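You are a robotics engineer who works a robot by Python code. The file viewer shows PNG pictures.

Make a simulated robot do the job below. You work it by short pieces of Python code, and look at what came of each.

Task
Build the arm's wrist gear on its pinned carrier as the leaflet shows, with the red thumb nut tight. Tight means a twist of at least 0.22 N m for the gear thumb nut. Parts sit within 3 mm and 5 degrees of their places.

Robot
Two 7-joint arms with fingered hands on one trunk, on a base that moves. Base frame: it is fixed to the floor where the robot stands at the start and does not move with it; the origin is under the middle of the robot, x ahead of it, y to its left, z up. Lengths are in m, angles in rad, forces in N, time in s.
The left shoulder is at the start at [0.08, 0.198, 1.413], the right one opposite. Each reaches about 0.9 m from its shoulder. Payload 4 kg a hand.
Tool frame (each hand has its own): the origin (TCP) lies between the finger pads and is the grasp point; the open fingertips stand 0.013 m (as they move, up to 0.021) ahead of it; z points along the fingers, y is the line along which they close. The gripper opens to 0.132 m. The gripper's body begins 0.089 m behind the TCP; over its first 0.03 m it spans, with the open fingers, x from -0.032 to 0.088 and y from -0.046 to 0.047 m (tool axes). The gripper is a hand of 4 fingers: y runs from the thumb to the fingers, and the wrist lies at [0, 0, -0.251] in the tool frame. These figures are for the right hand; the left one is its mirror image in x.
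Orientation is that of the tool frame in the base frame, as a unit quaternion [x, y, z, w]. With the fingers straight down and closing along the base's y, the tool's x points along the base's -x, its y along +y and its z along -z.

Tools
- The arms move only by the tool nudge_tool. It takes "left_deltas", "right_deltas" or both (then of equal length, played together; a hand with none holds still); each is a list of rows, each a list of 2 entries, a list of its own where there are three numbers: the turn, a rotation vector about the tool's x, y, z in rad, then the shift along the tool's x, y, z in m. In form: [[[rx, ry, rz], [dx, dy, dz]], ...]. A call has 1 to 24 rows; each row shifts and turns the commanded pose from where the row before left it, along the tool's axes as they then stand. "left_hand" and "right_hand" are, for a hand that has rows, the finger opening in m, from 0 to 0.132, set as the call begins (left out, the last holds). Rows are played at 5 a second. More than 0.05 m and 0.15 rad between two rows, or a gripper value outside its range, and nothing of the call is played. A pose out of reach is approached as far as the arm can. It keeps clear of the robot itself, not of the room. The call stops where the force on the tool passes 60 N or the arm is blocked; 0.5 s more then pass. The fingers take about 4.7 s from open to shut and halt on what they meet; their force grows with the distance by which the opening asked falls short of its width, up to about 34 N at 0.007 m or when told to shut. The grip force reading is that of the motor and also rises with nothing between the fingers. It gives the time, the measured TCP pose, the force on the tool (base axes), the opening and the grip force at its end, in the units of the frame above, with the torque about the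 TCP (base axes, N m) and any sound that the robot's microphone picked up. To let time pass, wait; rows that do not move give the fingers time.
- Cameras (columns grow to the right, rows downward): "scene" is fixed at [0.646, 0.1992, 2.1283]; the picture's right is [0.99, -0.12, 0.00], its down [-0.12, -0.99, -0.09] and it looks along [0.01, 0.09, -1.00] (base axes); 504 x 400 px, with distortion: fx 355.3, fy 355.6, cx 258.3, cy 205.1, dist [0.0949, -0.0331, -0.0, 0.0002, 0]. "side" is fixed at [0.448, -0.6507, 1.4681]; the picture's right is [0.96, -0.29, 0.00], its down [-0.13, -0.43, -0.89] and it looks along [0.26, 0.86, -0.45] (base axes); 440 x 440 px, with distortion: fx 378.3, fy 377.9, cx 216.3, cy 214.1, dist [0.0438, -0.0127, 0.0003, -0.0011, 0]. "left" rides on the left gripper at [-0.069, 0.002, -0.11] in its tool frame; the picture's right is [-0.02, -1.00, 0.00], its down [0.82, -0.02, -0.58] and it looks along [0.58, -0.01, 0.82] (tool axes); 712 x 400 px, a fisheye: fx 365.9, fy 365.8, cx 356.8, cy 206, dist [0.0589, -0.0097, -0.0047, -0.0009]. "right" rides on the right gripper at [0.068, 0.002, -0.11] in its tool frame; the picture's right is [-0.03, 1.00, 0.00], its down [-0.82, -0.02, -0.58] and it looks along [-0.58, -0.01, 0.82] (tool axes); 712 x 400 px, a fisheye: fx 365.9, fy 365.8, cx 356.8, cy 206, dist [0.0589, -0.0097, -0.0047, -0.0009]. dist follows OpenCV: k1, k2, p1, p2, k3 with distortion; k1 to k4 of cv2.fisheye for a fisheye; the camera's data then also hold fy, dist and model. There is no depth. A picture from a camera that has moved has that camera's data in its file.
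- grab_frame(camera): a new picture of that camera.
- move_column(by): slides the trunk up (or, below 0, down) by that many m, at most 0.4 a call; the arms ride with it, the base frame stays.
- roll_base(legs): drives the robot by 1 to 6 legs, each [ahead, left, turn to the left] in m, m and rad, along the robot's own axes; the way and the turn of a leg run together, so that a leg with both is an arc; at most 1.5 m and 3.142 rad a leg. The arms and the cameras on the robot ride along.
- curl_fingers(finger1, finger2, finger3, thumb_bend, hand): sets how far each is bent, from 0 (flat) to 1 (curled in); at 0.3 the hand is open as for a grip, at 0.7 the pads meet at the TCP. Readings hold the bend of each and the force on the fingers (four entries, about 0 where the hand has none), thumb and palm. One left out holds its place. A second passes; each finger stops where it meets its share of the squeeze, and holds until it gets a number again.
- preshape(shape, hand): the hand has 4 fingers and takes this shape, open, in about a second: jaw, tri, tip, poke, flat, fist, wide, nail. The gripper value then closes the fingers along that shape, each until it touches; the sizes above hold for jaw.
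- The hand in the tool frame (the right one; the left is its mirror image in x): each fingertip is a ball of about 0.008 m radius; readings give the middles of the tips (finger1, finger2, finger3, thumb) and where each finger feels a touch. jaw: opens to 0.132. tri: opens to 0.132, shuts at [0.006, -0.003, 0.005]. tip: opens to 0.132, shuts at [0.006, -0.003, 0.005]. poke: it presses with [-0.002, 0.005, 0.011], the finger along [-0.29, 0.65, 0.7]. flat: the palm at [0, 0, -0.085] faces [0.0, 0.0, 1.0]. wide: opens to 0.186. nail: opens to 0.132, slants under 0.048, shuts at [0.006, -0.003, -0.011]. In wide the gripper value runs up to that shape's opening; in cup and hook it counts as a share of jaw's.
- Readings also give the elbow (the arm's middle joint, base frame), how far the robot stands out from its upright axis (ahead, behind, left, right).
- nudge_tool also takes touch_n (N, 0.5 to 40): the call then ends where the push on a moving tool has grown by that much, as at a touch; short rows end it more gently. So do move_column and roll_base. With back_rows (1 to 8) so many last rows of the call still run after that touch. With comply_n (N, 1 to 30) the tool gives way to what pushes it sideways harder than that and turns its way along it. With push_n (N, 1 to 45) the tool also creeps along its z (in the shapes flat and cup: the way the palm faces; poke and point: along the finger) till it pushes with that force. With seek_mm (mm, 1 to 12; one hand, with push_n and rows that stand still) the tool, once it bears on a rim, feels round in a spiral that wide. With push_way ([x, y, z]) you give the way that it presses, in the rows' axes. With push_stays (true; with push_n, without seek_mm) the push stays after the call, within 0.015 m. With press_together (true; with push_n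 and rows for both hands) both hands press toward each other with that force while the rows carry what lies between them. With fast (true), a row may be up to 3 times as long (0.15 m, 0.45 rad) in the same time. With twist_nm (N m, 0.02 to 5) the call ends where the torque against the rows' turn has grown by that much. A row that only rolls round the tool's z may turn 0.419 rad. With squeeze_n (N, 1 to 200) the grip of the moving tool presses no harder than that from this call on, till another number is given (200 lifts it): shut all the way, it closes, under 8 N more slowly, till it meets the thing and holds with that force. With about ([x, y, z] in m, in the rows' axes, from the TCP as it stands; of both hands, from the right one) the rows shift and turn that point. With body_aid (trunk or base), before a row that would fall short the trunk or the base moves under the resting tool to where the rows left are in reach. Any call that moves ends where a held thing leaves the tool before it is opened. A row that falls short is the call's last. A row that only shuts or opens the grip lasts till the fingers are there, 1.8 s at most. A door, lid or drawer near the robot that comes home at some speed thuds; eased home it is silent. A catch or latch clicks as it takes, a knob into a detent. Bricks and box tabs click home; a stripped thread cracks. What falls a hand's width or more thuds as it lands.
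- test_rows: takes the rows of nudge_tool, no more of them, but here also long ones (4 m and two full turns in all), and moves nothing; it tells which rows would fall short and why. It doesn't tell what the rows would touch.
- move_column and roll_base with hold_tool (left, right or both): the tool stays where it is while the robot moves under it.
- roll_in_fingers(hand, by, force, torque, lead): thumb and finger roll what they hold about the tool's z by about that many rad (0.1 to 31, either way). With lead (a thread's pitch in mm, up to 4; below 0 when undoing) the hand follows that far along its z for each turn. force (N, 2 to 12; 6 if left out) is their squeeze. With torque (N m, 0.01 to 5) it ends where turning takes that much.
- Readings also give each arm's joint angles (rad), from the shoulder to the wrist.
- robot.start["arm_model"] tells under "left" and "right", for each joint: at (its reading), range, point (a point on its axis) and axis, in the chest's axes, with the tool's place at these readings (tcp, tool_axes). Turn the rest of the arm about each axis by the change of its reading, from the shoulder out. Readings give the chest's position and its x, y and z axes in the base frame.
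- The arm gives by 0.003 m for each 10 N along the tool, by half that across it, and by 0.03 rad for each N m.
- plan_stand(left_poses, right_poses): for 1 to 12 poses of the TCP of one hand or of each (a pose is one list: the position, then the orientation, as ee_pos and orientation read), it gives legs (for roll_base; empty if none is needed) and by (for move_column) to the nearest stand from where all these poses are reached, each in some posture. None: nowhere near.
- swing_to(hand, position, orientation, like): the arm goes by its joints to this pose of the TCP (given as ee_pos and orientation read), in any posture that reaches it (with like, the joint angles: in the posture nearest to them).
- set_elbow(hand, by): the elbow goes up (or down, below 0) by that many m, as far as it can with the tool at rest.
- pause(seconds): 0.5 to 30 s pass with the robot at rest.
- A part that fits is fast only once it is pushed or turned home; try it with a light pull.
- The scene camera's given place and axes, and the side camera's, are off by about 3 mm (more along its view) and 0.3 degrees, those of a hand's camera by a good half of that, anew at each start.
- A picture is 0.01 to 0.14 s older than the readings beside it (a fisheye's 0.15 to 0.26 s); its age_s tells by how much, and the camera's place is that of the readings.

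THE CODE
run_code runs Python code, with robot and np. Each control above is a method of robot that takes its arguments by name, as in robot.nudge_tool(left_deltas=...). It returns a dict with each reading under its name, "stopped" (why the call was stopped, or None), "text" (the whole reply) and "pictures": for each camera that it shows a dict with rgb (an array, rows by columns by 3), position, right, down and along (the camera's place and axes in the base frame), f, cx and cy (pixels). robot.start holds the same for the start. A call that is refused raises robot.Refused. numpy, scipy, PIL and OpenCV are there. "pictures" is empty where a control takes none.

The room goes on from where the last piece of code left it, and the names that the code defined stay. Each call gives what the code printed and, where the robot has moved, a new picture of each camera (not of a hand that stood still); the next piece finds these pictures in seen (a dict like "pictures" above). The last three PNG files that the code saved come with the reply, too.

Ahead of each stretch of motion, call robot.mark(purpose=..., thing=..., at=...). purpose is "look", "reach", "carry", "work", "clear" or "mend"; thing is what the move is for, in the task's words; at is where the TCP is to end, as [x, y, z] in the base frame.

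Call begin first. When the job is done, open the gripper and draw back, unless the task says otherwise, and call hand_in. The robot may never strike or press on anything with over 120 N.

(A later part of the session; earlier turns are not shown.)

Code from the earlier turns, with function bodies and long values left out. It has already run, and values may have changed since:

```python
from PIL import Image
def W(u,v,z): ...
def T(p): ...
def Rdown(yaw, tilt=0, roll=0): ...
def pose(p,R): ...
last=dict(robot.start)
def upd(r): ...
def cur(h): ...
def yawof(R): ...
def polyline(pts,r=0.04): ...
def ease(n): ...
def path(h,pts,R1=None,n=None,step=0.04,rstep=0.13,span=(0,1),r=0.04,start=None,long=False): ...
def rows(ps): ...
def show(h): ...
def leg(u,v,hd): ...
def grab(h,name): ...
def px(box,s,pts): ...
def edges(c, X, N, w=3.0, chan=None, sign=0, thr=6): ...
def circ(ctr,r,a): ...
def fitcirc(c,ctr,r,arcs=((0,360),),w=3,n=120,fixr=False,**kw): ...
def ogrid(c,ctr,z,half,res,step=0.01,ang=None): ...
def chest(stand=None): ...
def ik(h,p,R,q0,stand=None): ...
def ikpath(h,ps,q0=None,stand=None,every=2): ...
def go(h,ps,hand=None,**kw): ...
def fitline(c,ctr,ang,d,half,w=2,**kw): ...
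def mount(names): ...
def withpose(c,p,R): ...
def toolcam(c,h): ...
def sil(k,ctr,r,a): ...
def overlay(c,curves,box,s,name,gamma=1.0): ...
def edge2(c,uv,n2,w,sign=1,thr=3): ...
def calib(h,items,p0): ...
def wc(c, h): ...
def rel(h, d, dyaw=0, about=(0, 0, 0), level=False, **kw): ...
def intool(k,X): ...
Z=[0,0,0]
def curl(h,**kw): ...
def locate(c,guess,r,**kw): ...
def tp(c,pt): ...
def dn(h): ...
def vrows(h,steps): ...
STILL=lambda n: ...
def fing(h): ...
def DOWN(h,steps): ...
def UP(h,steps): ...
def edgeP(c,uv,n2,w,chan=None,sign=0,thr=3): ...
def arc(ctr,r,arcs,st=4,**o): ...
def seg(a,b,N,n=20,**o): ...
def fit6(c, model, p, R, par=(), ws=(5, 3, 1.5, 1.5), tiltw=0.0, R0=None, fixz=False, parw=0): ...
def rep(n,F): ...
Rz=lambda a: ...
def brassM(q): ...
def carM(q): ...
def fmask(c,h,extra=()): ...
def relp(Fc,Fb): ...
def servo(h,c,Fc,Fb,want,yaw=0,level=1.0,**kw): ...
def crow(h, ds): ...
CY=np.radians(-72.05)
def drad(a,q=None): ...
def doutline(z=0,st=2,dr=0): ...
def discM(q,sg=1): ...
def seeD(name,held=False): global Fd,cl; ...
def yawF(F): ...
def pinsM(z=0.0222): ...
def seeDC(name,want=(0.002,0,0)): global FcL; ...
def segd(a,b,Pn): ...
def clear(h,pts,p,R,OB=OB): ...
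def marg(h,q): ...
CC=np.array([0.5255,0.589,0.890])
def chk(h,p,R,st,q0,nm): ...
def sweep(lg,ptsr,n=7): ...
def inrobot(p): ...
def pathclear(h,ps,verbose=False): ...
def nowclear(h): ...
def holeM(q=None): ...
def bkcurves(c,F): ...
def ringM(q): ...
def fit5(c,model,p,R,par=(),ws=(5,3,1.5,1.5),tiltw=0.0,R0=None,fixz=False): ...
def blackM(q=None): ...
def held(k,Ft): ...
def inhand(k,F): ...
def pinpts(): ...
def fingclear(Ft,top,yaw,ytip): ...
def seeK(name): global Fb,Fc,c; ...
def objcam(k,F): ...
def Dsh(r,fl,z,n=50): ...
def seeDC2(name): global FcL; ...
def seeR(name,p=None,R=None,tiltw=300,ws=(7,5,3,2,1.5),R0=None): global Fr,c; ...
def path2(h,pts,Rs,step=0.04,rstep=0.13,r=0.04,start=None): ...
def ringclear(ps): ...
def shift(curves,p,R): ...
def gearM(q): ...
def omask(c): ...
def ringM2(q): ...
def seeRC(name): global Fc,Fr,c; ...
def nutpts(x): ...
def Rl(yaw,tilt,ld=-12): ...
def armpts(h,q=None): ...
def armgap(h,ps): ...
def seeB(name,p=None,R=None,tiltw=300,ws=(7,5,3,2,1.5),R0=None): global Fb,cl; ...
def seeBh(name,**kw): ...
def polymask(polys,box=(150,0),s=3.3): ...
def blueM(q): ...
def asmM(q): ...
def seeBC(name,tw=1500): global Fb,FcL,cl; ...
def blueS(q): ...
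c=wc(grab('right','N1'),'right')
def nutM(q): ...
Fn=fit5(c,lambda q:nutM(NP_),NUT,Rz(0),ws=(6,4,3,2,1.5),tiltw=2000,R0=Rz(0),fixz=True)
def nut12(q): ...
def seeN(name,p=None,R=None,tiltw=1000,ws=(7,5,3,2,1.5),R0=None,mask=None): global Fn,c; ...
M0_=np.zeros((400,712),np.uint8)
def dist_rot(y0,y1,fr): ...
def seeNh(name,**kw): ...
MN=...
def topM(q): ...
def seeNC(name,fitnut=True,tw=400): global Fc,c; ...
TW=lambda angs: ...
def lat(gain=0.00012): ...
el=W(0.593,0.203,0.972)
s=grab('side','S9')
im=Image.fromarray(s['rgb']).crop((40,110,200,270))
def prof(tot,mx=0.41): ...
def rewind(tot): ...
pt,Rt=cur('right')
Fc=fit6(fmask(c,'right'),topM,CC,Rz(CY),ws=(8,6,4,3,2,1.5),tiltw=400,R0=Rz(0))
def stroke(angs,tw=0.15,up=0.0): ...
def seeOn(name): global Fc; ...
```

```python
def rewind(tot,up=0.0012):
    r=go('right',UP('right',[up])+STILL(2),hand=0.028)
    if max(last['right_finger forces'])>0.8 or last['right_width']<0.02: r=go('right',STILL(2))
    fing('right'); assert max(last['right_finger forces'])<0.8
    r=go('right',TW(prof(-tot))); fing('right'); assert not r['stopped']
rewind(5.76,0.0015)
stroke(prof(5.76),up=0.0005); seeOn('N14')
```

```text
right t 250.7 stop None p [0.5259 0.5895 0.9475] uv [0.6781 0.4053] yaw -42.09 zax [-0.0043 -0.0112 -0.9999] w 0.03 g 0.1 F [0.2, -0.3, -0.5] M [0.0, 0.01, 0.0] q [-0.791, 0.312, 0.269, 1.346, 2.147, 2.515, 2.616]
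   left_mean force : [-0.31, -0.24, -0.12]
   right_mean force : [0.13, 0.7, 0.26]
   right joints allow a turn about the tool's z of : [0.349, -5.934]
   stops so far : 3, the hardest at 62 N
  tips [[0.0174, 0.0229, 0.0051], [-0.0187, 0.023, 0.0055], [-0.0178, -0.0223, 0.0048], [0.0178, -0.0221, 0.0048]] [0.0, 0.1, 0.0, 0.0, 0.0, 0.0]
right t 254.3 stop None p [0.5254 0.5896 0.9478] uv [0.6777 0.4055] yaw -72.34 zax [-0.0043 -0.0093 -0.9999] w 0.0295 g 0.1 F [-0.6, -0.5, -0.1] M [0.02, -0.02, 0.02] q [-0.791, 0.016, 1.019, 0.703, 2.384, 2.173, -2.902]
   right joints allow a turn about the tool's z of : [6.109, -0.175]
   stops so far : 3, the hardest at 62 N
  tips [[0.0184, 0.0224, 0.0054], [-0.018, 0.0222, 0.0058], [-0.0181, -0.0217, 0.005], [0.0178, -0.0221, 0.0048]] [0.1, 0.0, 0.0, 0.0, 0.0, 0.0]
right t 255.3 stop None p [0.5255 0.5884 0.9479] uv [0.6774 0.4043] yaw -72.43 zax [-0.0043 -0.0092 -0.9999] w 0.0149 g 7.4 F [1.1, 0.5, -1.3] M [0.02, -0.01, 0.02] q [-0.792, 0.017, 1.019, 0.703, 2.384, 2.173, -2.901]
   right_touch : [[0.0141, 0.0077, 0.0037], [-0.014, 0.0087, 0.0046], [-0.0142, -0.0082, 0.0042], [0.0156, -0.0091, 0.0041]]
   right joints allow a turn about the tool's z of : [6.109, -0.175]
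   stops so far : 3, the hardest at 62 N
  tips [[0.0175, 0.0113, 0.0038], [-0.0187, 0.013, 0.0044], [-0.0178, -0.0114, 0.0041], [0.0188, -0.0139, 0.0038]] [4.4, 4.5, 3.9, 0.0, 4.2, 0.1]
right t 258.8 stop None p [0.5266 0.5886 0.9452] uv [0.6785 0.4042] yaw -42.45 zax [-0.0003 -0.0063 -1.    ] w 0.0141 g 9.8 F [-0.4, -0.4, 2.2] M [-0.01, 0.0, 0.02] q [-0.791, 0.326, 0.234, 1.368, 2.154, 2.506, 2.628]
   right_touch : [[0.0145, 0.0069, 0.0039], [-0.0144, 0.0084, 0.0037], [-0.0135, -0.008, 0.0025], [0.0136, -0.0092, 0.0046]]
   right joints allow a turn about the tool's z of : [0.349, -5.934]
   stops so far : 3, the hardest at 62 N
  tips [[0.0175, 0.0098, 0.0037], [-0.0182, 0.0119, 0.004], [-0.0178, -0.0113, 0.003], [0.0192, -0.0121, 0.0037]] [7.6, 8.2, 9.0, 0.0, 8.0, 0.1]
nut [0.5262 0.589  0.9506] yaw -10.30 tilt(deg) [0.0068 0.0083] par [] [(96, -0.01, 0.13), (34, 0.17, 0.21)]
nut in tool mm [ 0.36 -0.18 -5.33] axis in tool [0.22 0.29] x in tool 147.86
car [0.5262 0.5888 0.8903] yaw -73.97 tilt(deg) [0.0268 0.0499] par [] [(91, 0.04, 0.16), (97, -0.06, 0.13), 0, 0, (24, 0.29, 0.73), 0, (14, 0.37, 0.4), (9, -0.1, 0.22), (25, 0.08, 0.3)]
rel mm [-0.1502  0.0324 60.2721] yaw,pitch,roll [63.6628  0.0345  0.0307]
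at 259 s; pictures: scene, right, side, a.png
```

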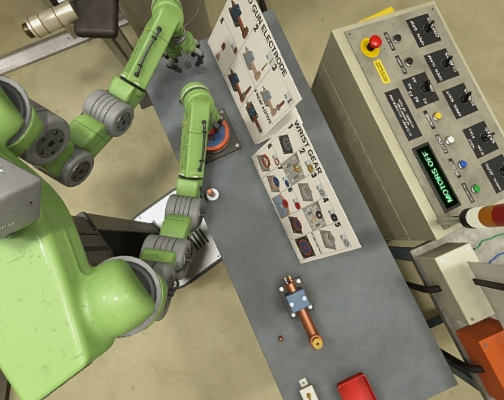

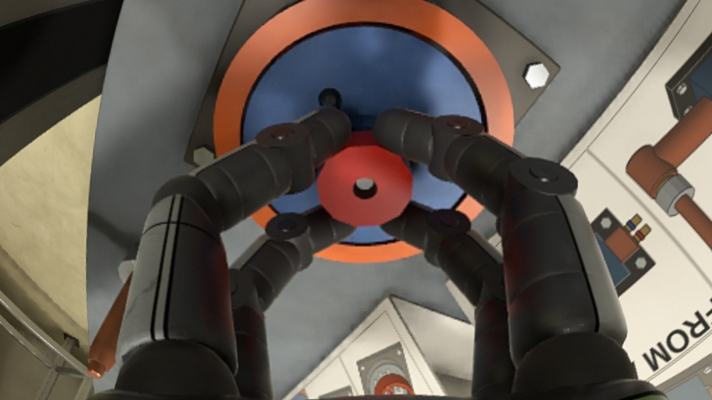

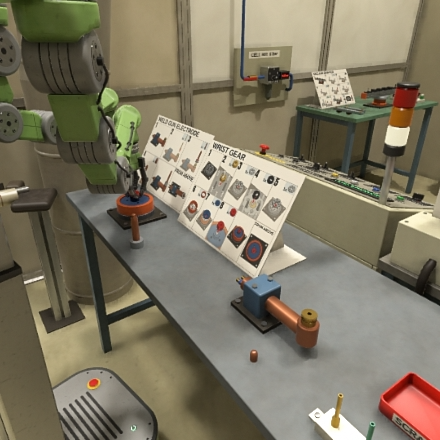

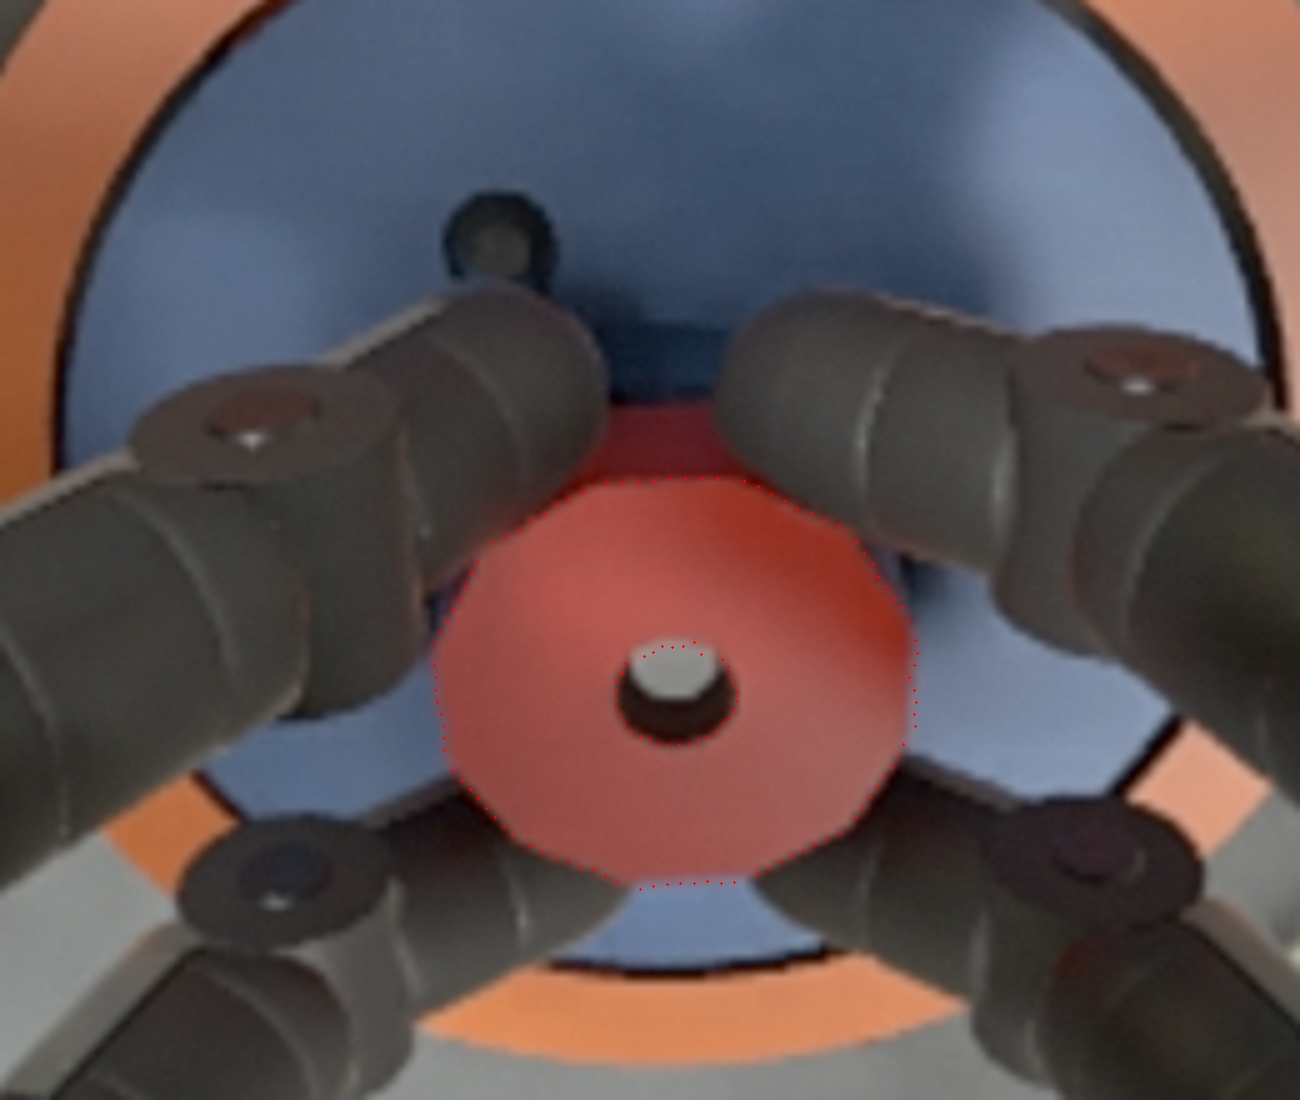

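```python
rewind(5.76,0.0035)
stroke(prof(5.76),tw=0.12,up=0.0005); seeOn('N15')
```

```text
right t 259.9 stop None p [0.5262 0.5889 0.947 ] uv [0.6782 0.4046] yaw -42.56 zax [-0.0003 -0.0063 -1.    ] w 0.0299 g 0.0 F [0.1, -0.4, -0.3] M [-0.03, -0.02, 0.03] q [-0.791, 0.326, 0.243, 1.365, 2.142, 2.522, 2.618]
   left_mean force : [-0.29, 0.14, 0.75]
   right_mean force : [-0.27, -0.01, -0.95]
   right joints allow a turn about the tool's z of : [0.349, -5.934]
   stops so far : 3, the hardest at 62 N
  tips [[0.0178, 0.0213, 0.0052], [-0.0187, 0.0205, 0.0057], [-0.0178, -0.0217, 0.0038], [0.0177, -0.0205, 0.0037]] [0.0, 0.1, 0.1, 0.0, 0.0, 0.0]
right t 263.4 stop None p [0.5258 0.5879 0.9473] uv [0.6775 0.4038] yaw -72.18 zax [-0.0027 -0.0104 -0.9999] w 0.0279 g 0.0 F [0.8, 0.7, 0.1] M [-0.03, 0.0, 0.0] q [-0.794, 0.024, 1.002, 0.719, 2.372, 2.187, -2.913]
   right joints allow a turn about the tool's z of : [6.109, -0.175]
   stops so far : 3, the hardest at 62 N
  tips [[0.0178, 0.0213, 0.0052], [-0.0188, 0.022, 0.0056], [-0.0178, -0.0218, 0.005], [0.0181, -0.0219, 0.005]] [0.1, 0.0, 0.1, 0.0, 0.0, 0.0]
right t 264.4 stop None p [0.5262 0.5879 0.9478] uv [0.6779 0.4036] yaw -72.43 zax [-0.0011 -0.0116 -0.9999] w 0.0153 g 6.7 F [-0.9, 0.4, 0.3] M [-0.03, -0.05, -0.06] q [-0.792, 0.024, 1.002, 0.721, 2.37, 2.189, -2.909]
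   right_touch : [[0.0156, 0.008, 0.0043], [-0.0142, 0.008, 0.0031], [-0.0149, -0.008, 0.0043], [0.0137, -0.0085, 0.0042]]
   right joints allow a turn about the tool's z of : [6.109, -0.175]
   stops so far : 3, the hardest at 62 N
  tips [[0.0187, 0.0132, 0.0044], [-0.0181, 0.0116, 0.0033], [-0.0176, -0.0135, 0.0047], [0.0184, -0.0119, 0.0037]] [4.2, 3.4, 3.9, 0.0, 3.7, 0.0]
right t 267.9 stop None p [0.5247 0.5888 0.9469] uv [0.6768 0.405 ] yaw -42.71 zax [-0.0018 -0.01   -0.9999] w 0.0135 g 10.3 F [-1.1, -0.9, 1.8] M [-0.04, 0.03, 0.01] q [-0.792, 0.335, 0.22, 1.379, 2.138, 2.524, 2.621]
   right_touch : [[0.0158, 0.0072, 0.0045], [-0.0139, 0.0074, 0.0034], [-0.0146, -0.0076, 0.003], [0.0151, -0.0082, 0.0036]]
   right joints allow a turn about the tool's z of : [0.349, -5.934]
   stops so far : 3, the hardest at 62 N
  tips [[0.018, 0.0125, 0.0036], [-0.0181, 0.0116, 0.0033], [-0.018, -0.0116, 0.0029], [0.0189, -0.0112, 0.0035]] [8.2, 7.1, 9.2, 0.0, 8.7, 0.1]
nut [0.5255 0.5894 0.9494] yaw -5.86 tilt(deg) [0.0149 0.0006] par [] [(73, -0.02, 0.22), (35, 0.13, 0.24)]
nut in tool mm [ 0.53 -0.03 -2.86] axis in tool [0.33 0.44] x in tool 143.04
car [0.5256 0.5892 0.8902] yaw -73.99 tilt(deg) [-0.0087  0.0375] par [] [(90, 0.03, 0.13), (96, -0.06, 0.14), 0, 0, (26, 0.47, 0.67), 0, (14, 0.44, 0.44), (10, -0.06, 0.33), (26, 0.02, 0.21)]
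rel mm [-0.1393 -0.0478 59.1981] yaw,pitch,roll [68.1384  0.042  -0.0126]
at 268 s; pictures: scene, side, a.png
```

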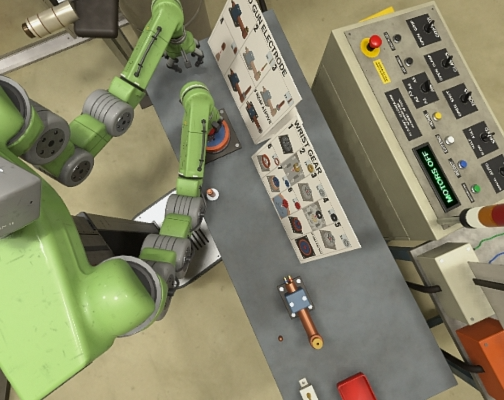

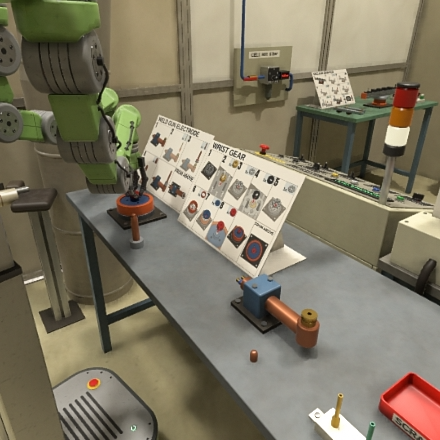

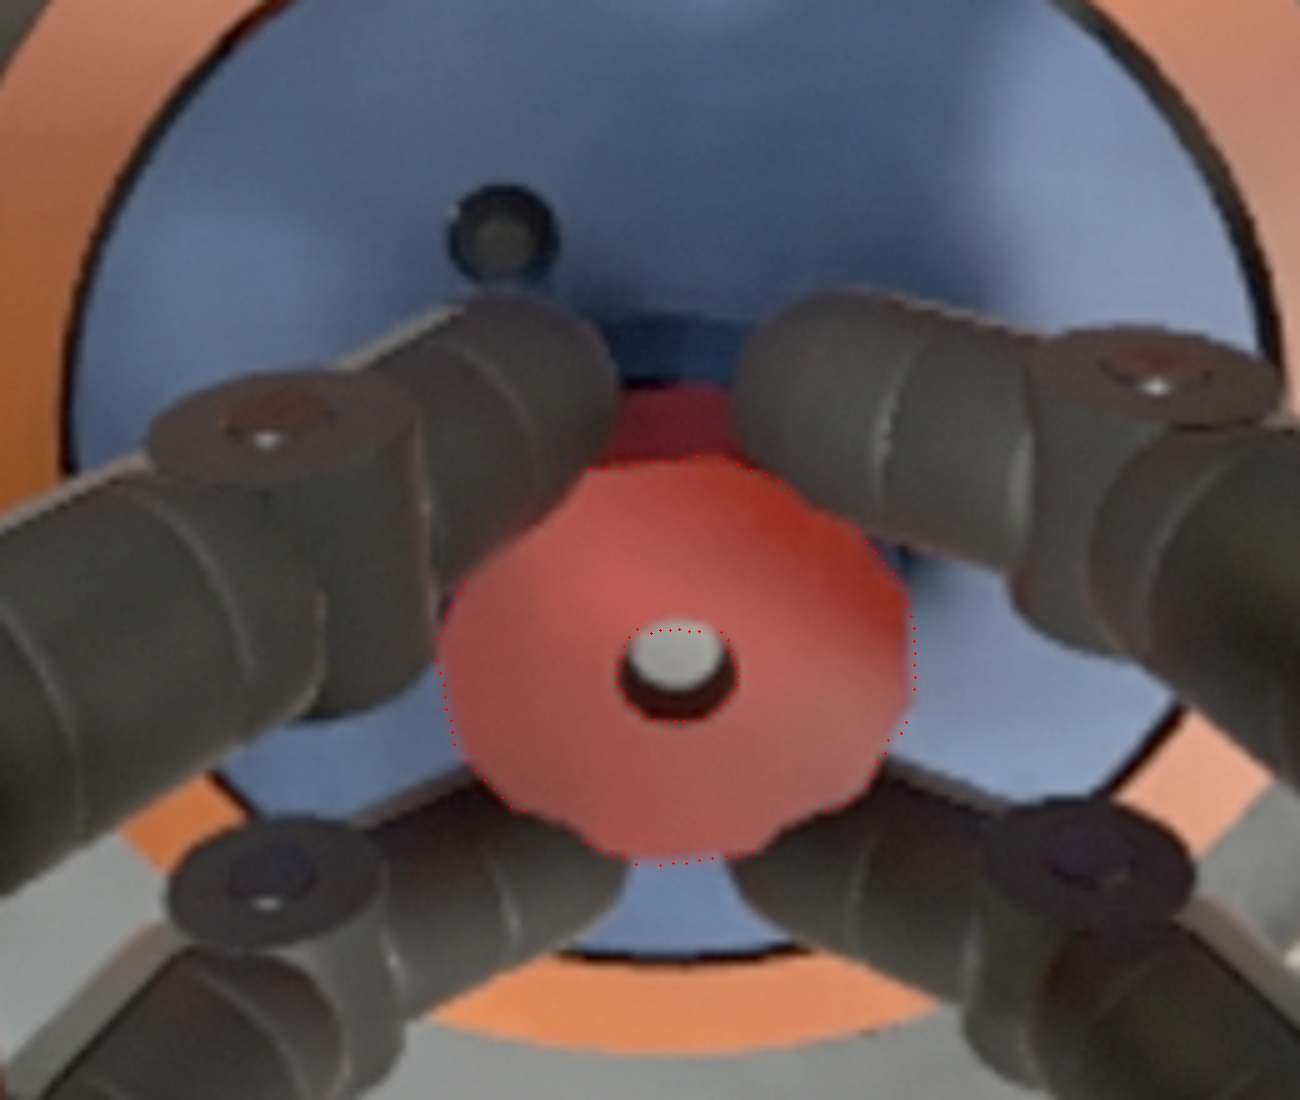

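```python
rewind(5.76,0.002)
r=stroke([0.2]*12+[0.12]*12,tw=0.1,up=0.0003); seeOn('N16')
```

```text
right t 269.0 stop None p [0.5254 0.5874 0.9479] uv [0.677  0.4034] yaw -42.56 zax [-0.0018 -0.01   -0.9999] w 0.0285 g 0.0 F [-0.6, -0.1, 0.1] M [0.01, 0.04, 0.0] q [-0.792, 0.332, 0.225, 1.379, 2.131, 2.531, 2.611]
   left_mean force : [0.02, -0.3, -0.13]
   right_mean force : [-0.4, 0.6, 0.15]
   right joints allow a turn about the tool's z of : [0.349, -5.934]
   stops so far : 3, the hardest at 62 N
  tips [[0.0183, 0.0217, 0.0051], [-0.0186, 0.02, 0.0043], [-0.0175, -0.02, 0.0041], [0.0183, -0.0193, 0.0039]] [0.0, 0.1, 0.0, 0.0, 0.0, 0.1]
right t 272.4 stop None p [0.525  0.5882 0.9497] uv [0.6769 0.4043] yaw -72.18 zax [-0.0059 -0.0081 -0.9999] w 0.0275 g 0.1 F [-0.7, 0.0, 0.0] M [0.03, -0.03, 0.02] q [-0.791, 0.024, 0.988, 0.742, 2.37, 2.197, -2.92]
   right joints allow a turn about the tool's z of : [6.109, -0.175]
   stops so far : 3, the hardest at 62 N
  tips [[0.0176, 0.0219, 0.0056], [-0.0178, 0.0221, 0.0037], [-0.0178, -0.0221, 0.0053], [0.0192, -0.022, 0.0054]] [0.0, 0.0, 0.1, 0.0, 0.0, 0.1]
right t 273.5 stop None p [0.5253 0.5878 0.9478] uv [0.677  0.4038] yaw -72.50 zax [-0.0075 -0.0069 -0.9999] w 0.0125 g 10.0 F [1.9, 0.0, -0.1] M [-0.01, -0.05, 0.03] q [-0.791, 0.024, 0.986, 0.742, 2.37, 2.197, -2.915]
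   right_touch : [[0.0141, 0.0114, 0.0041], [-0.0125, 0.0075, 0.0027], [-0.0124, -0.0089, 0.0041], [0.0148, -0.0082, 0.0029]]
   right joints allow a turn about the tool's z of : [6.109, -0.175]
   stops so far : 3, the hardest at 62 N
  tips [[0.0182, 0.0124, 0.0037], [-0.0181, 0.0099, 0.0026], [-0.0178, -0.0111, 0.0044], [0.0186, -0.0096, 0.0028]] [9.3, 6.7, 9.2, 0.0, 6.0, 0.0]
right t 277.6 stop stopped in row 18 (right hand): the torque grew by the amount asked; the commanded pose is now the measured one p [0.5246 0.5891 0.9481] uv [0.6768 0.4053] yaw 118.50 zax [-0.0065 -0.0031 -1.    ] w 0.0102 g 10.5 F [-0.4, 0.3, -0.7] M [-0.02, 0.02, -0.06] q [-0.791, 0.171, 0.581, 1.122, 2.238, 2.398, -0.094]
   right_touch : [[0.0145, 0.01, 0.0052], [-0.0133, 0.0075, 0.0034], [-0.0129, -0.0078, 0.0038], [0.014, -0.0074, 0.0039]]
   right joints allow a turn about the tool's z of : [3.142, -3.142]
   stops so far : 3, the hardest at 62 N
   stopped in row 18 (right hand) : the torque grew by the amount asked; the commanded pose is now the measured one
  tips [[0.0177, 0.0107, 0.004], [-0.0181, 0.0094, 0.0029], [-0.0177, -0.0101, 0.004], [0.019, -0.0099, 0.0042]] [11.1, 9.8, 10.7, 0.0, 9.2, 0.0]
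nut [0.5255 0.5895 0.9488] yaw 154.97 tilt(deg) [-0.009   0.0033] par [] [(42, 0.02, 0.28), (36, 0.02, 0.19)]
nut in tool mm [ 0.28 -0.33 -1.06] axis in tool [ 0.01 -0.48] x in tool 143.41
car [0.5254 0.5897 0.8906] yaw -71.19 tilt(deg) [-0.0818 -0.0454] par [] [(89, 0.08, 0.21), (95, -0.02, 0.12), (36, -0.25, 0.38), 0, 0, 0, 0, (16, -0.6, 0.68), (13, 0.02, 0.43)]
rel mm [ 0.1584  0.0966 58.1768] yaw,pitch,roll [-133.8392   -0.0226   -0.0845]
at 278 s; pictures: scene, right, side, a.png
```

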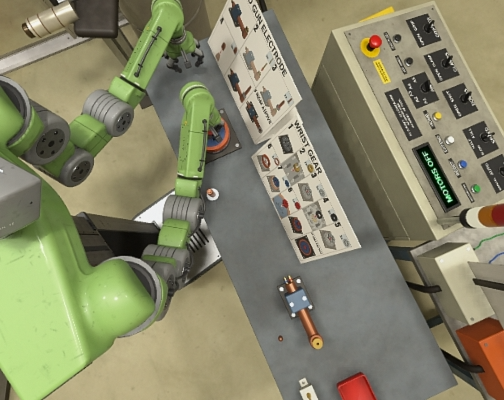

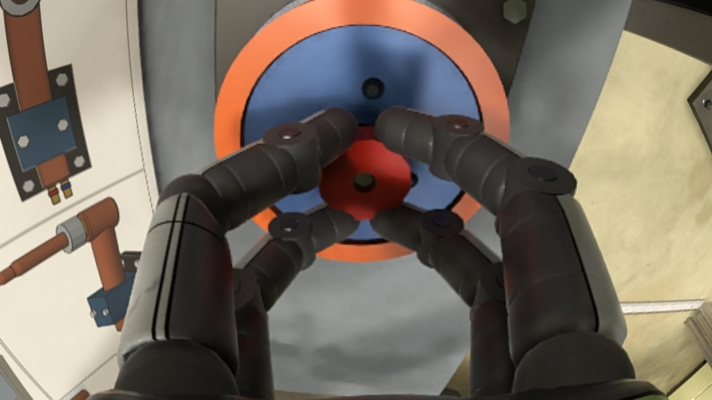

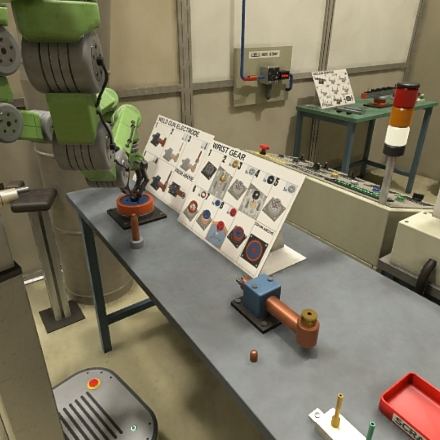

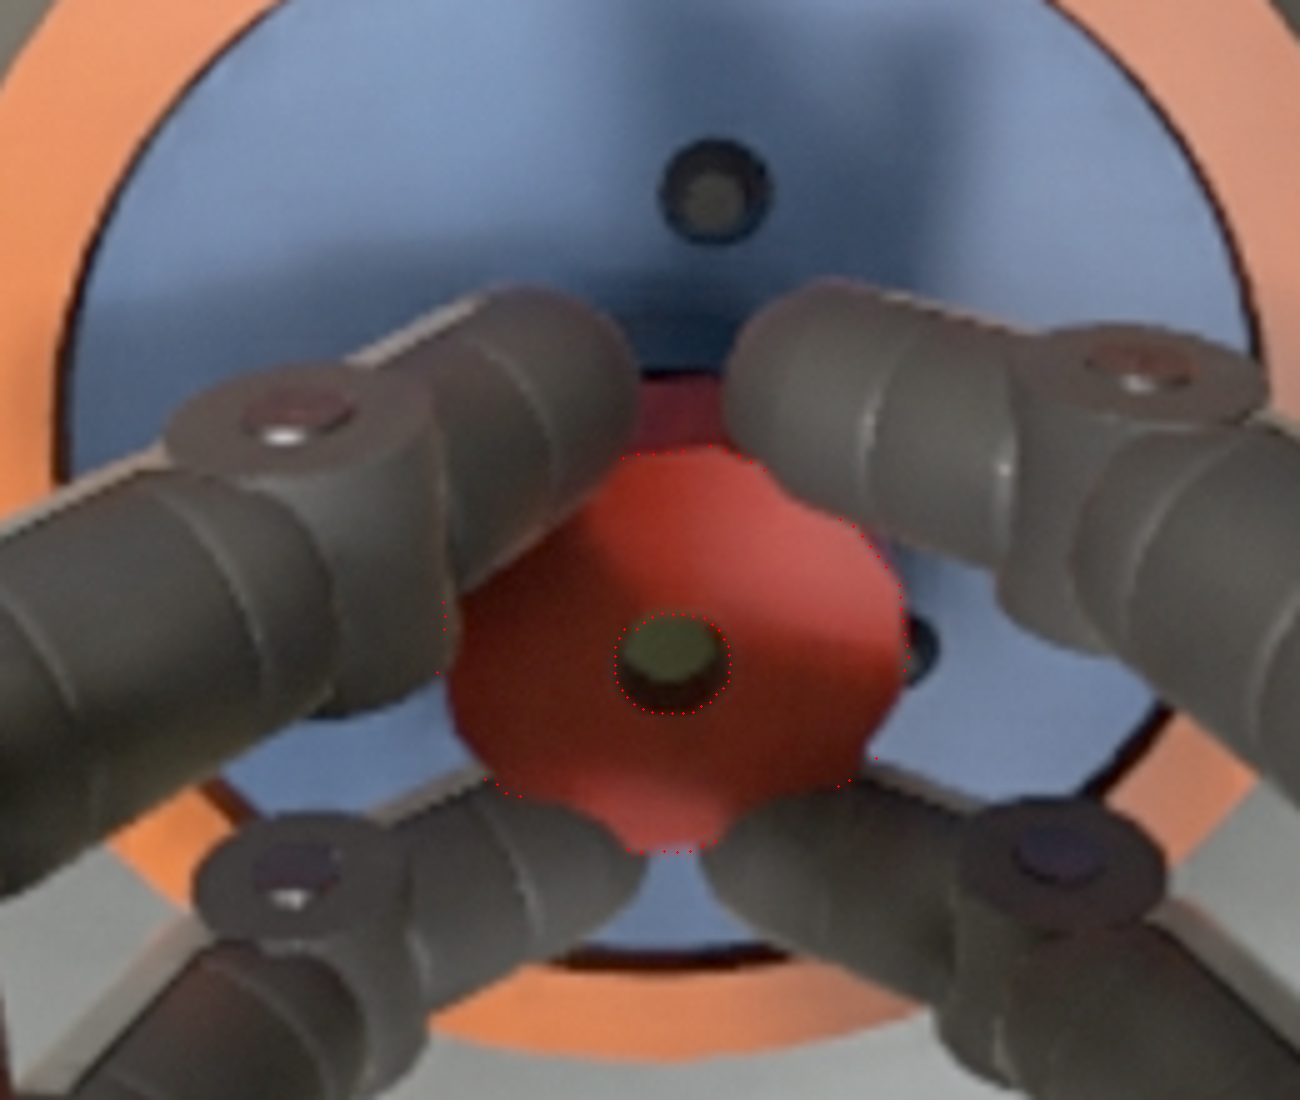

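```python
LOG=[]
def tighten(a,n=3):
    r=go('right',TW([a/n]*n)+STILL(1),twist_nm=0.4); fing('right')
    LOG.append((round(float(np.degrees(yawof(cur('right')[1]))),1),last['right_ft_torque'][2])); return r
for i in range(4):
    r=tighten(0.09)
    if r['stopped'] or last['right_ft_torque'][2]>0.17: break
print(LOG); seeOn('N17')
```

```text
right t 278.8 stop None p [0.5247 0.589  0.948 ] uv [0.6768 0.4051] yaw 113.83 zax [-0.005   0.0033 -1.    ] w 0.0102 g 9.9 F [-0.5, -0.5, 1.4] M [0.01, -0.01, 0.23] q [-0.791, 0.173, 0.569, 1.136, 2.239, 2.396, -0.016]
   right_touch : [[0.0141, 0.0094, 0.0045], [-0.0144, 0.0068, 0.0032], [-0.0143, -0.0078, 0.0049], [0.014, -0.0066, 0.0035]]
   right joints allow a turn about the tool's z of : [3.142, -3.142]
   stops so far : 3, the hardest at 62 N
  tips [[0.0177, 0.0107, 0.004], [-0.0181, 0.0094, 0.0029], [-0.0178, -0.0088, 0.0037], [0.019, -0.0099, 0.0042]] [16.9, 8.7, 17.1, 0.0, 8.2, 0.1]
[(113.8, 0.23)]
nut [0.525  0.5883 0.949 ] yaw 153.22 tilt(deg) [-0.001  -0.0049] par [] [(42, -0.03, 0.29), (35, 0.15, 0.2)]
nut in tool mm [ 0.45 -0.16 -1.33] axis in tool [ 0.25 -0.26] x in tool 140.57
car [0.525  0.5889 0.8907] yaw -71.81 tilt(deg) [-0.132  -0.1963] par [] [(92, 0.11, 0.28), (95, -0.09, 0.17), (36, -0.24, 0.59), 0, 0, 0, 0, (14, -0.3, 0.3), (14, 0.36, 0.42)]
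rel mm [ 0.4498 -0.0081 58.2793] yaw,pitch,roll [-134.9743   -0.1409   -0.1841]
at 279 s; pictures: scene, right, side, a.png
```

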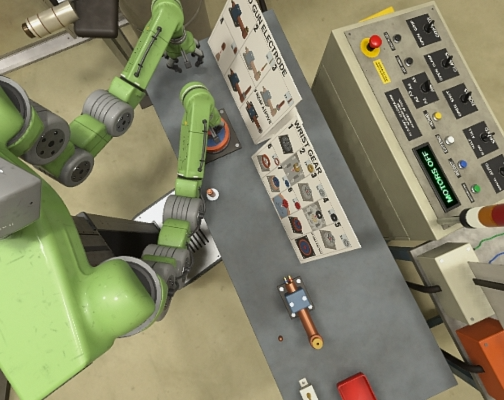

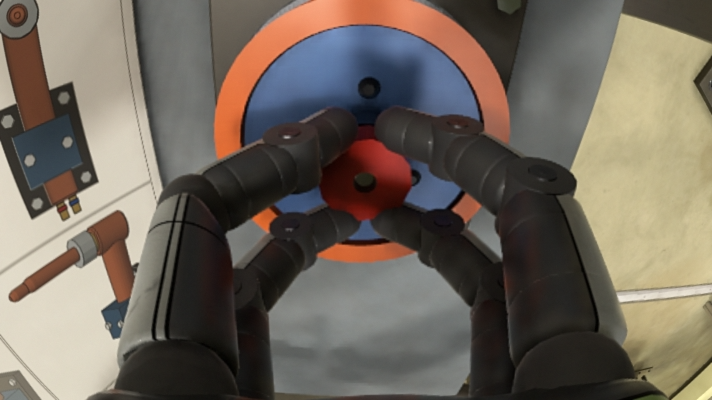

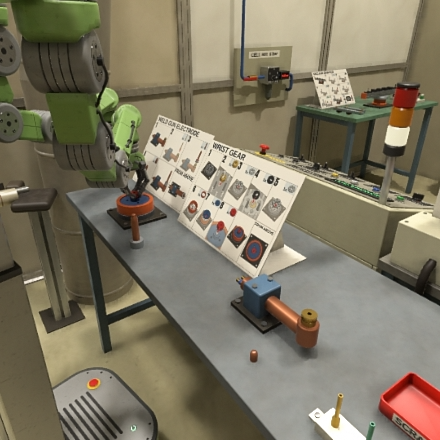

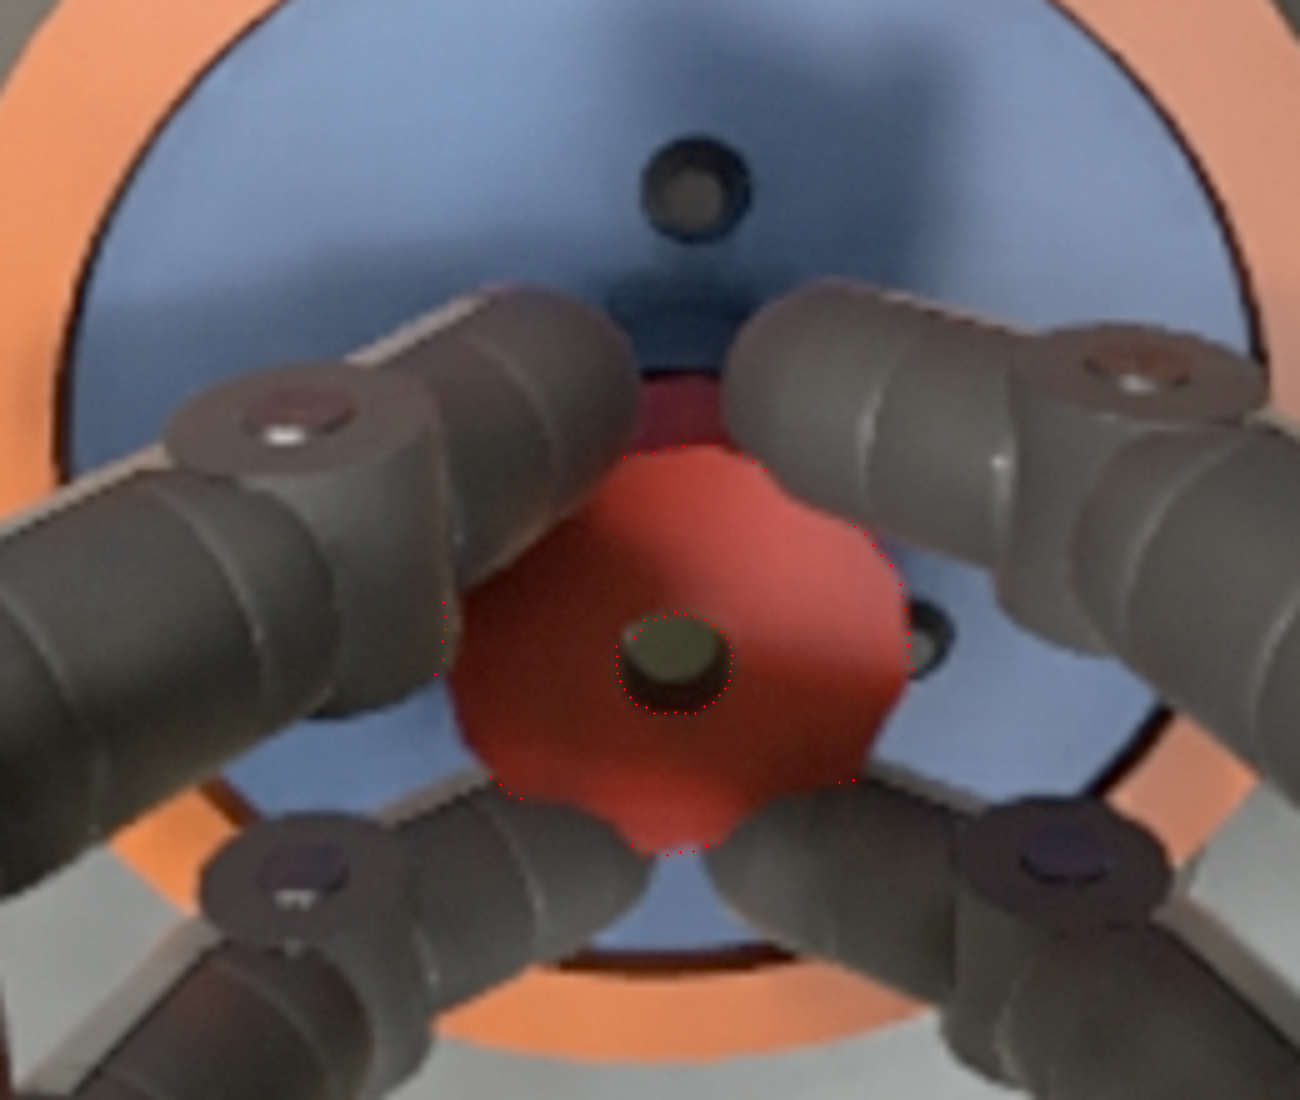

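```python
r=tighten(0.04,2)
print(LOG); seeOn('N18')
```

```text
right t 279.4 stop None p [0.5248 0.5891 0.9479] uv [0.677  0.4052] yaw 111.60 zax [-0.0072  0.0001 -1.    ] w 0.0102 g 9.9 F [-1.1, -2.5, 1.6] M [-0.03, -0.01, 0.23] q [-0.791, 0.18, 0.562, 1.134, 2.236, 2.4, 0.019]
   right_touch : [[0.0138, 0.01, 0.0055], [-0.0142, 0.0075, 0.0031], [-0.0138, -0.0067, 0.0044], [0.0142, -0.0075, 0.0042]]
   right joints allow a turn about the tool's z of : [2.967, -3.142]
   stops so far : 3, the hardest at 62 N
  tips [[0.0177, 0.0107, 0.004], [-0.0175, 0.0098, 0.0029], [-0.0178, -0.0088, 0.0037], [0.019, -0.0099, 0.0042]] [18.5, 8.7, 16.7, 0.1, 8.2, 0.0]
[(113.8, 0.23), (111.6, 0.23)]
nut [0.5253 0.5893 0.9492] yaw 149.80 tilt(deg) [-0.0058  0.0087] par [] [(44, -0.04, 0.3), (34, 0.18, 0.18)]
nut in tool mm [ 0.49 -0.24 -1.48] axis in tool [ 0.11 -0.4 ] x in tool 141.8
car [0.5252 0.5896 0.8908] yaw -72.31 tilt(deg) [-0.0985 -0.0469] par [] [(93, 0.1, 0.19), (95, -0.05, 0.14), (36, -0.35, 0.42), 0, 0, 0, 0, (15, -0.32, 0.32), (13, -0.05, 0.14)]
rel mm [ 0.3607  0.1526 58.4052] yaw,pitch,roll [-137.892    -0.0248   -0.1052]
at 279 s; pictures: scene, side, a.png
```

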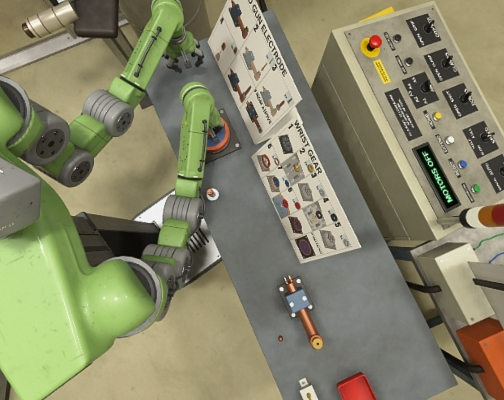

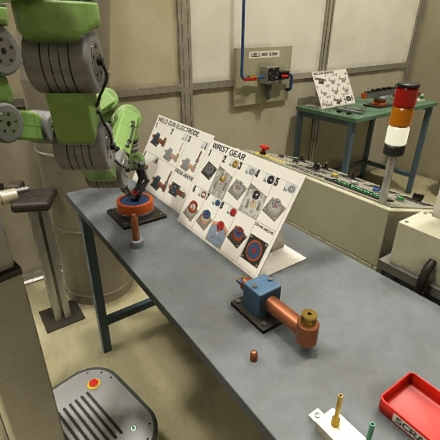

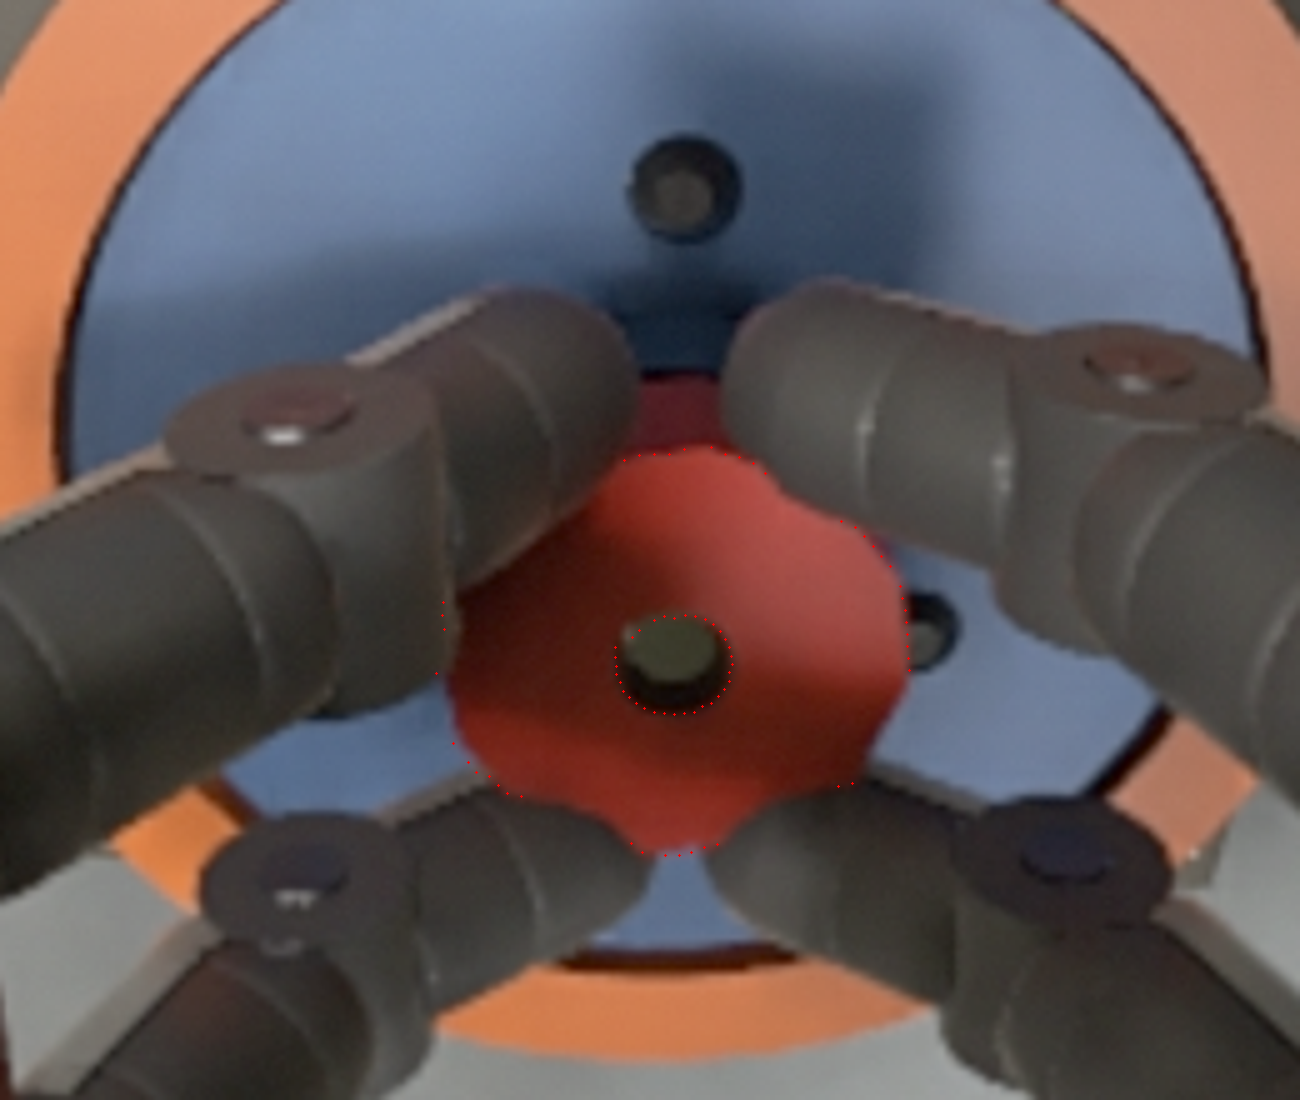

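```python
for i in range(2):
    r=tighten(0.08,2)
    if r['stopped'] or last['right_ft_torque'][2]>0.31: break
print(LOG); seeOn('N19')
```

```text
right t 280.2 stop None p [0.5248 0.5891 0.948 ] uv [0.677  0.4052] yaw 106.67 zax [-0.006  -0.008  -0.9999] w 0.0102 g 9.7 F [-0.8, 0.8, -0.2] M [0.01, 0.0, 0.32] q [-0.791, 0.185, 0.553, 1.141, 2.227, 2.412, 0.098]
   right_touch : [[0.0133, 0.01, 0.0046], [-0.0138, 0.0063, 0.0024], [-0.014, -0.0079, 0.0039], [0.0146, -0.0071, 0.0041]]
   right joints allow a turn about the tool's z of : [2.967, -3.316]
   stops so far : 3, the hardest at 62 N
  tips [[0.0177, 0.0107, 0.004], [-0.0175, 0.0098, 0.0029], [-0.0178, -0.0088, 0.0037], [0.019, -0.0099, 0.0042]] [20.2, 8.7, 20.3, 0.0, 7.8, 0.0]
[(113.8, 0.23), (111.6, 0.23), (106.7, 0.32)]
nut [0.5252 0.5892 0.9497] yaw 146.23 tilt(deg) [-0.0109  0.0145] par [] [(50, -0.04, 0.27), (34, 0.06, 0.18)]
nut in tool mm [ 0.48 -0.24 -1.48] axis in tool [-0.24 -0.48] x in tool 140.42
car [0.5251 0.5894 0.8911] yaw -73.01 tilt(deg) [-0.1037  0.0106] par [] [(93, 0.1, 0.17), (95, -0.05, 0.11), (35, -0.2, 0.21), 0, 0, 0, 0, (16, -0.63, 0.63), (11, -0.43, 0.44)]
rel mm [ 0.3255  0.126  58.5426] yaw,pitch,roll [-140.7647    0.0235   -0.0898]
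at 280 s; pictures: scene, right, side, a.png
```

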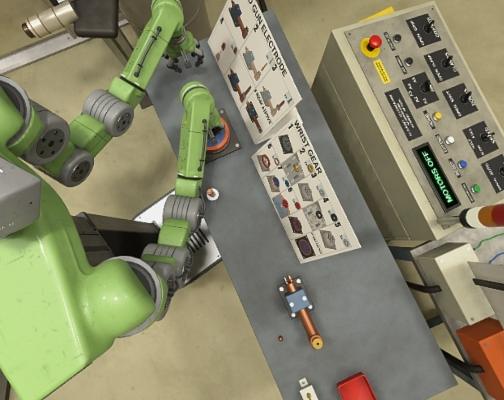

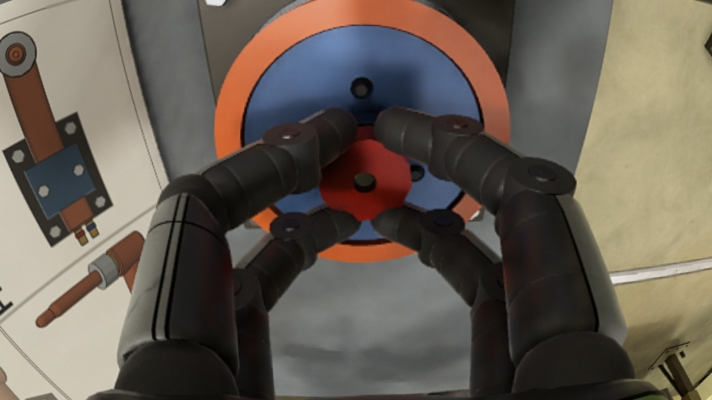

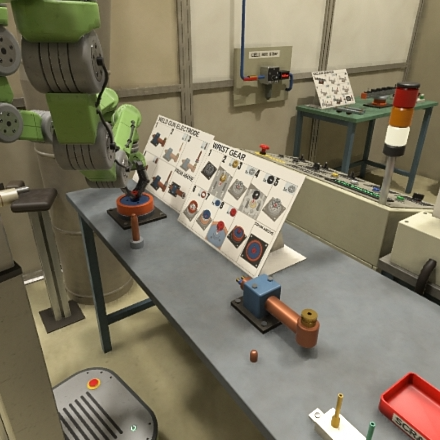

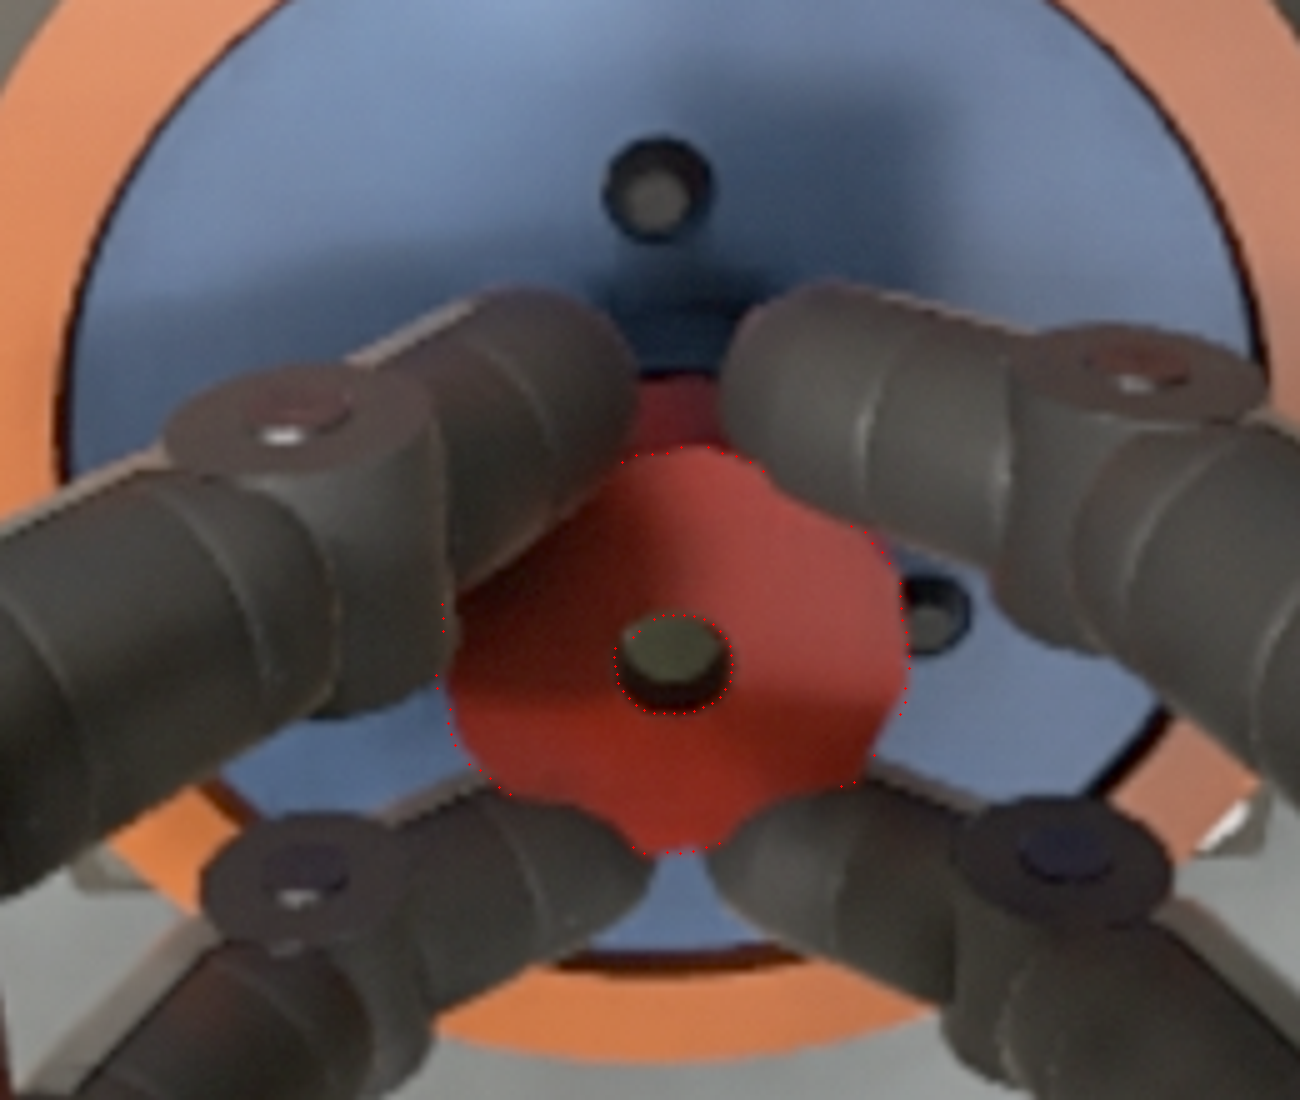

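```python
for i in range(3):
    r=upd(robot.pause(seconds=0.5)); print(last['t'],last['right_ft_torque'],last['right_finger forces'],[k for k in r if 'sound' in k])
```

```text
280.7 [0.02, 0.03, 0.3] [19.6, 8.6, 20.7, 0.1, 8.0, 0.0] []
281.2 [0.0, 0.0, 0.28] [19.4, 8.7, 20.8, 0.0, 7.9, 0.0] []
281.7 [0.0, -0.02, 0.3] [19.4, 8.7, 20.9, 0.0, 7.9, 0.0] []
at 282 s; pictures: scene, side
```

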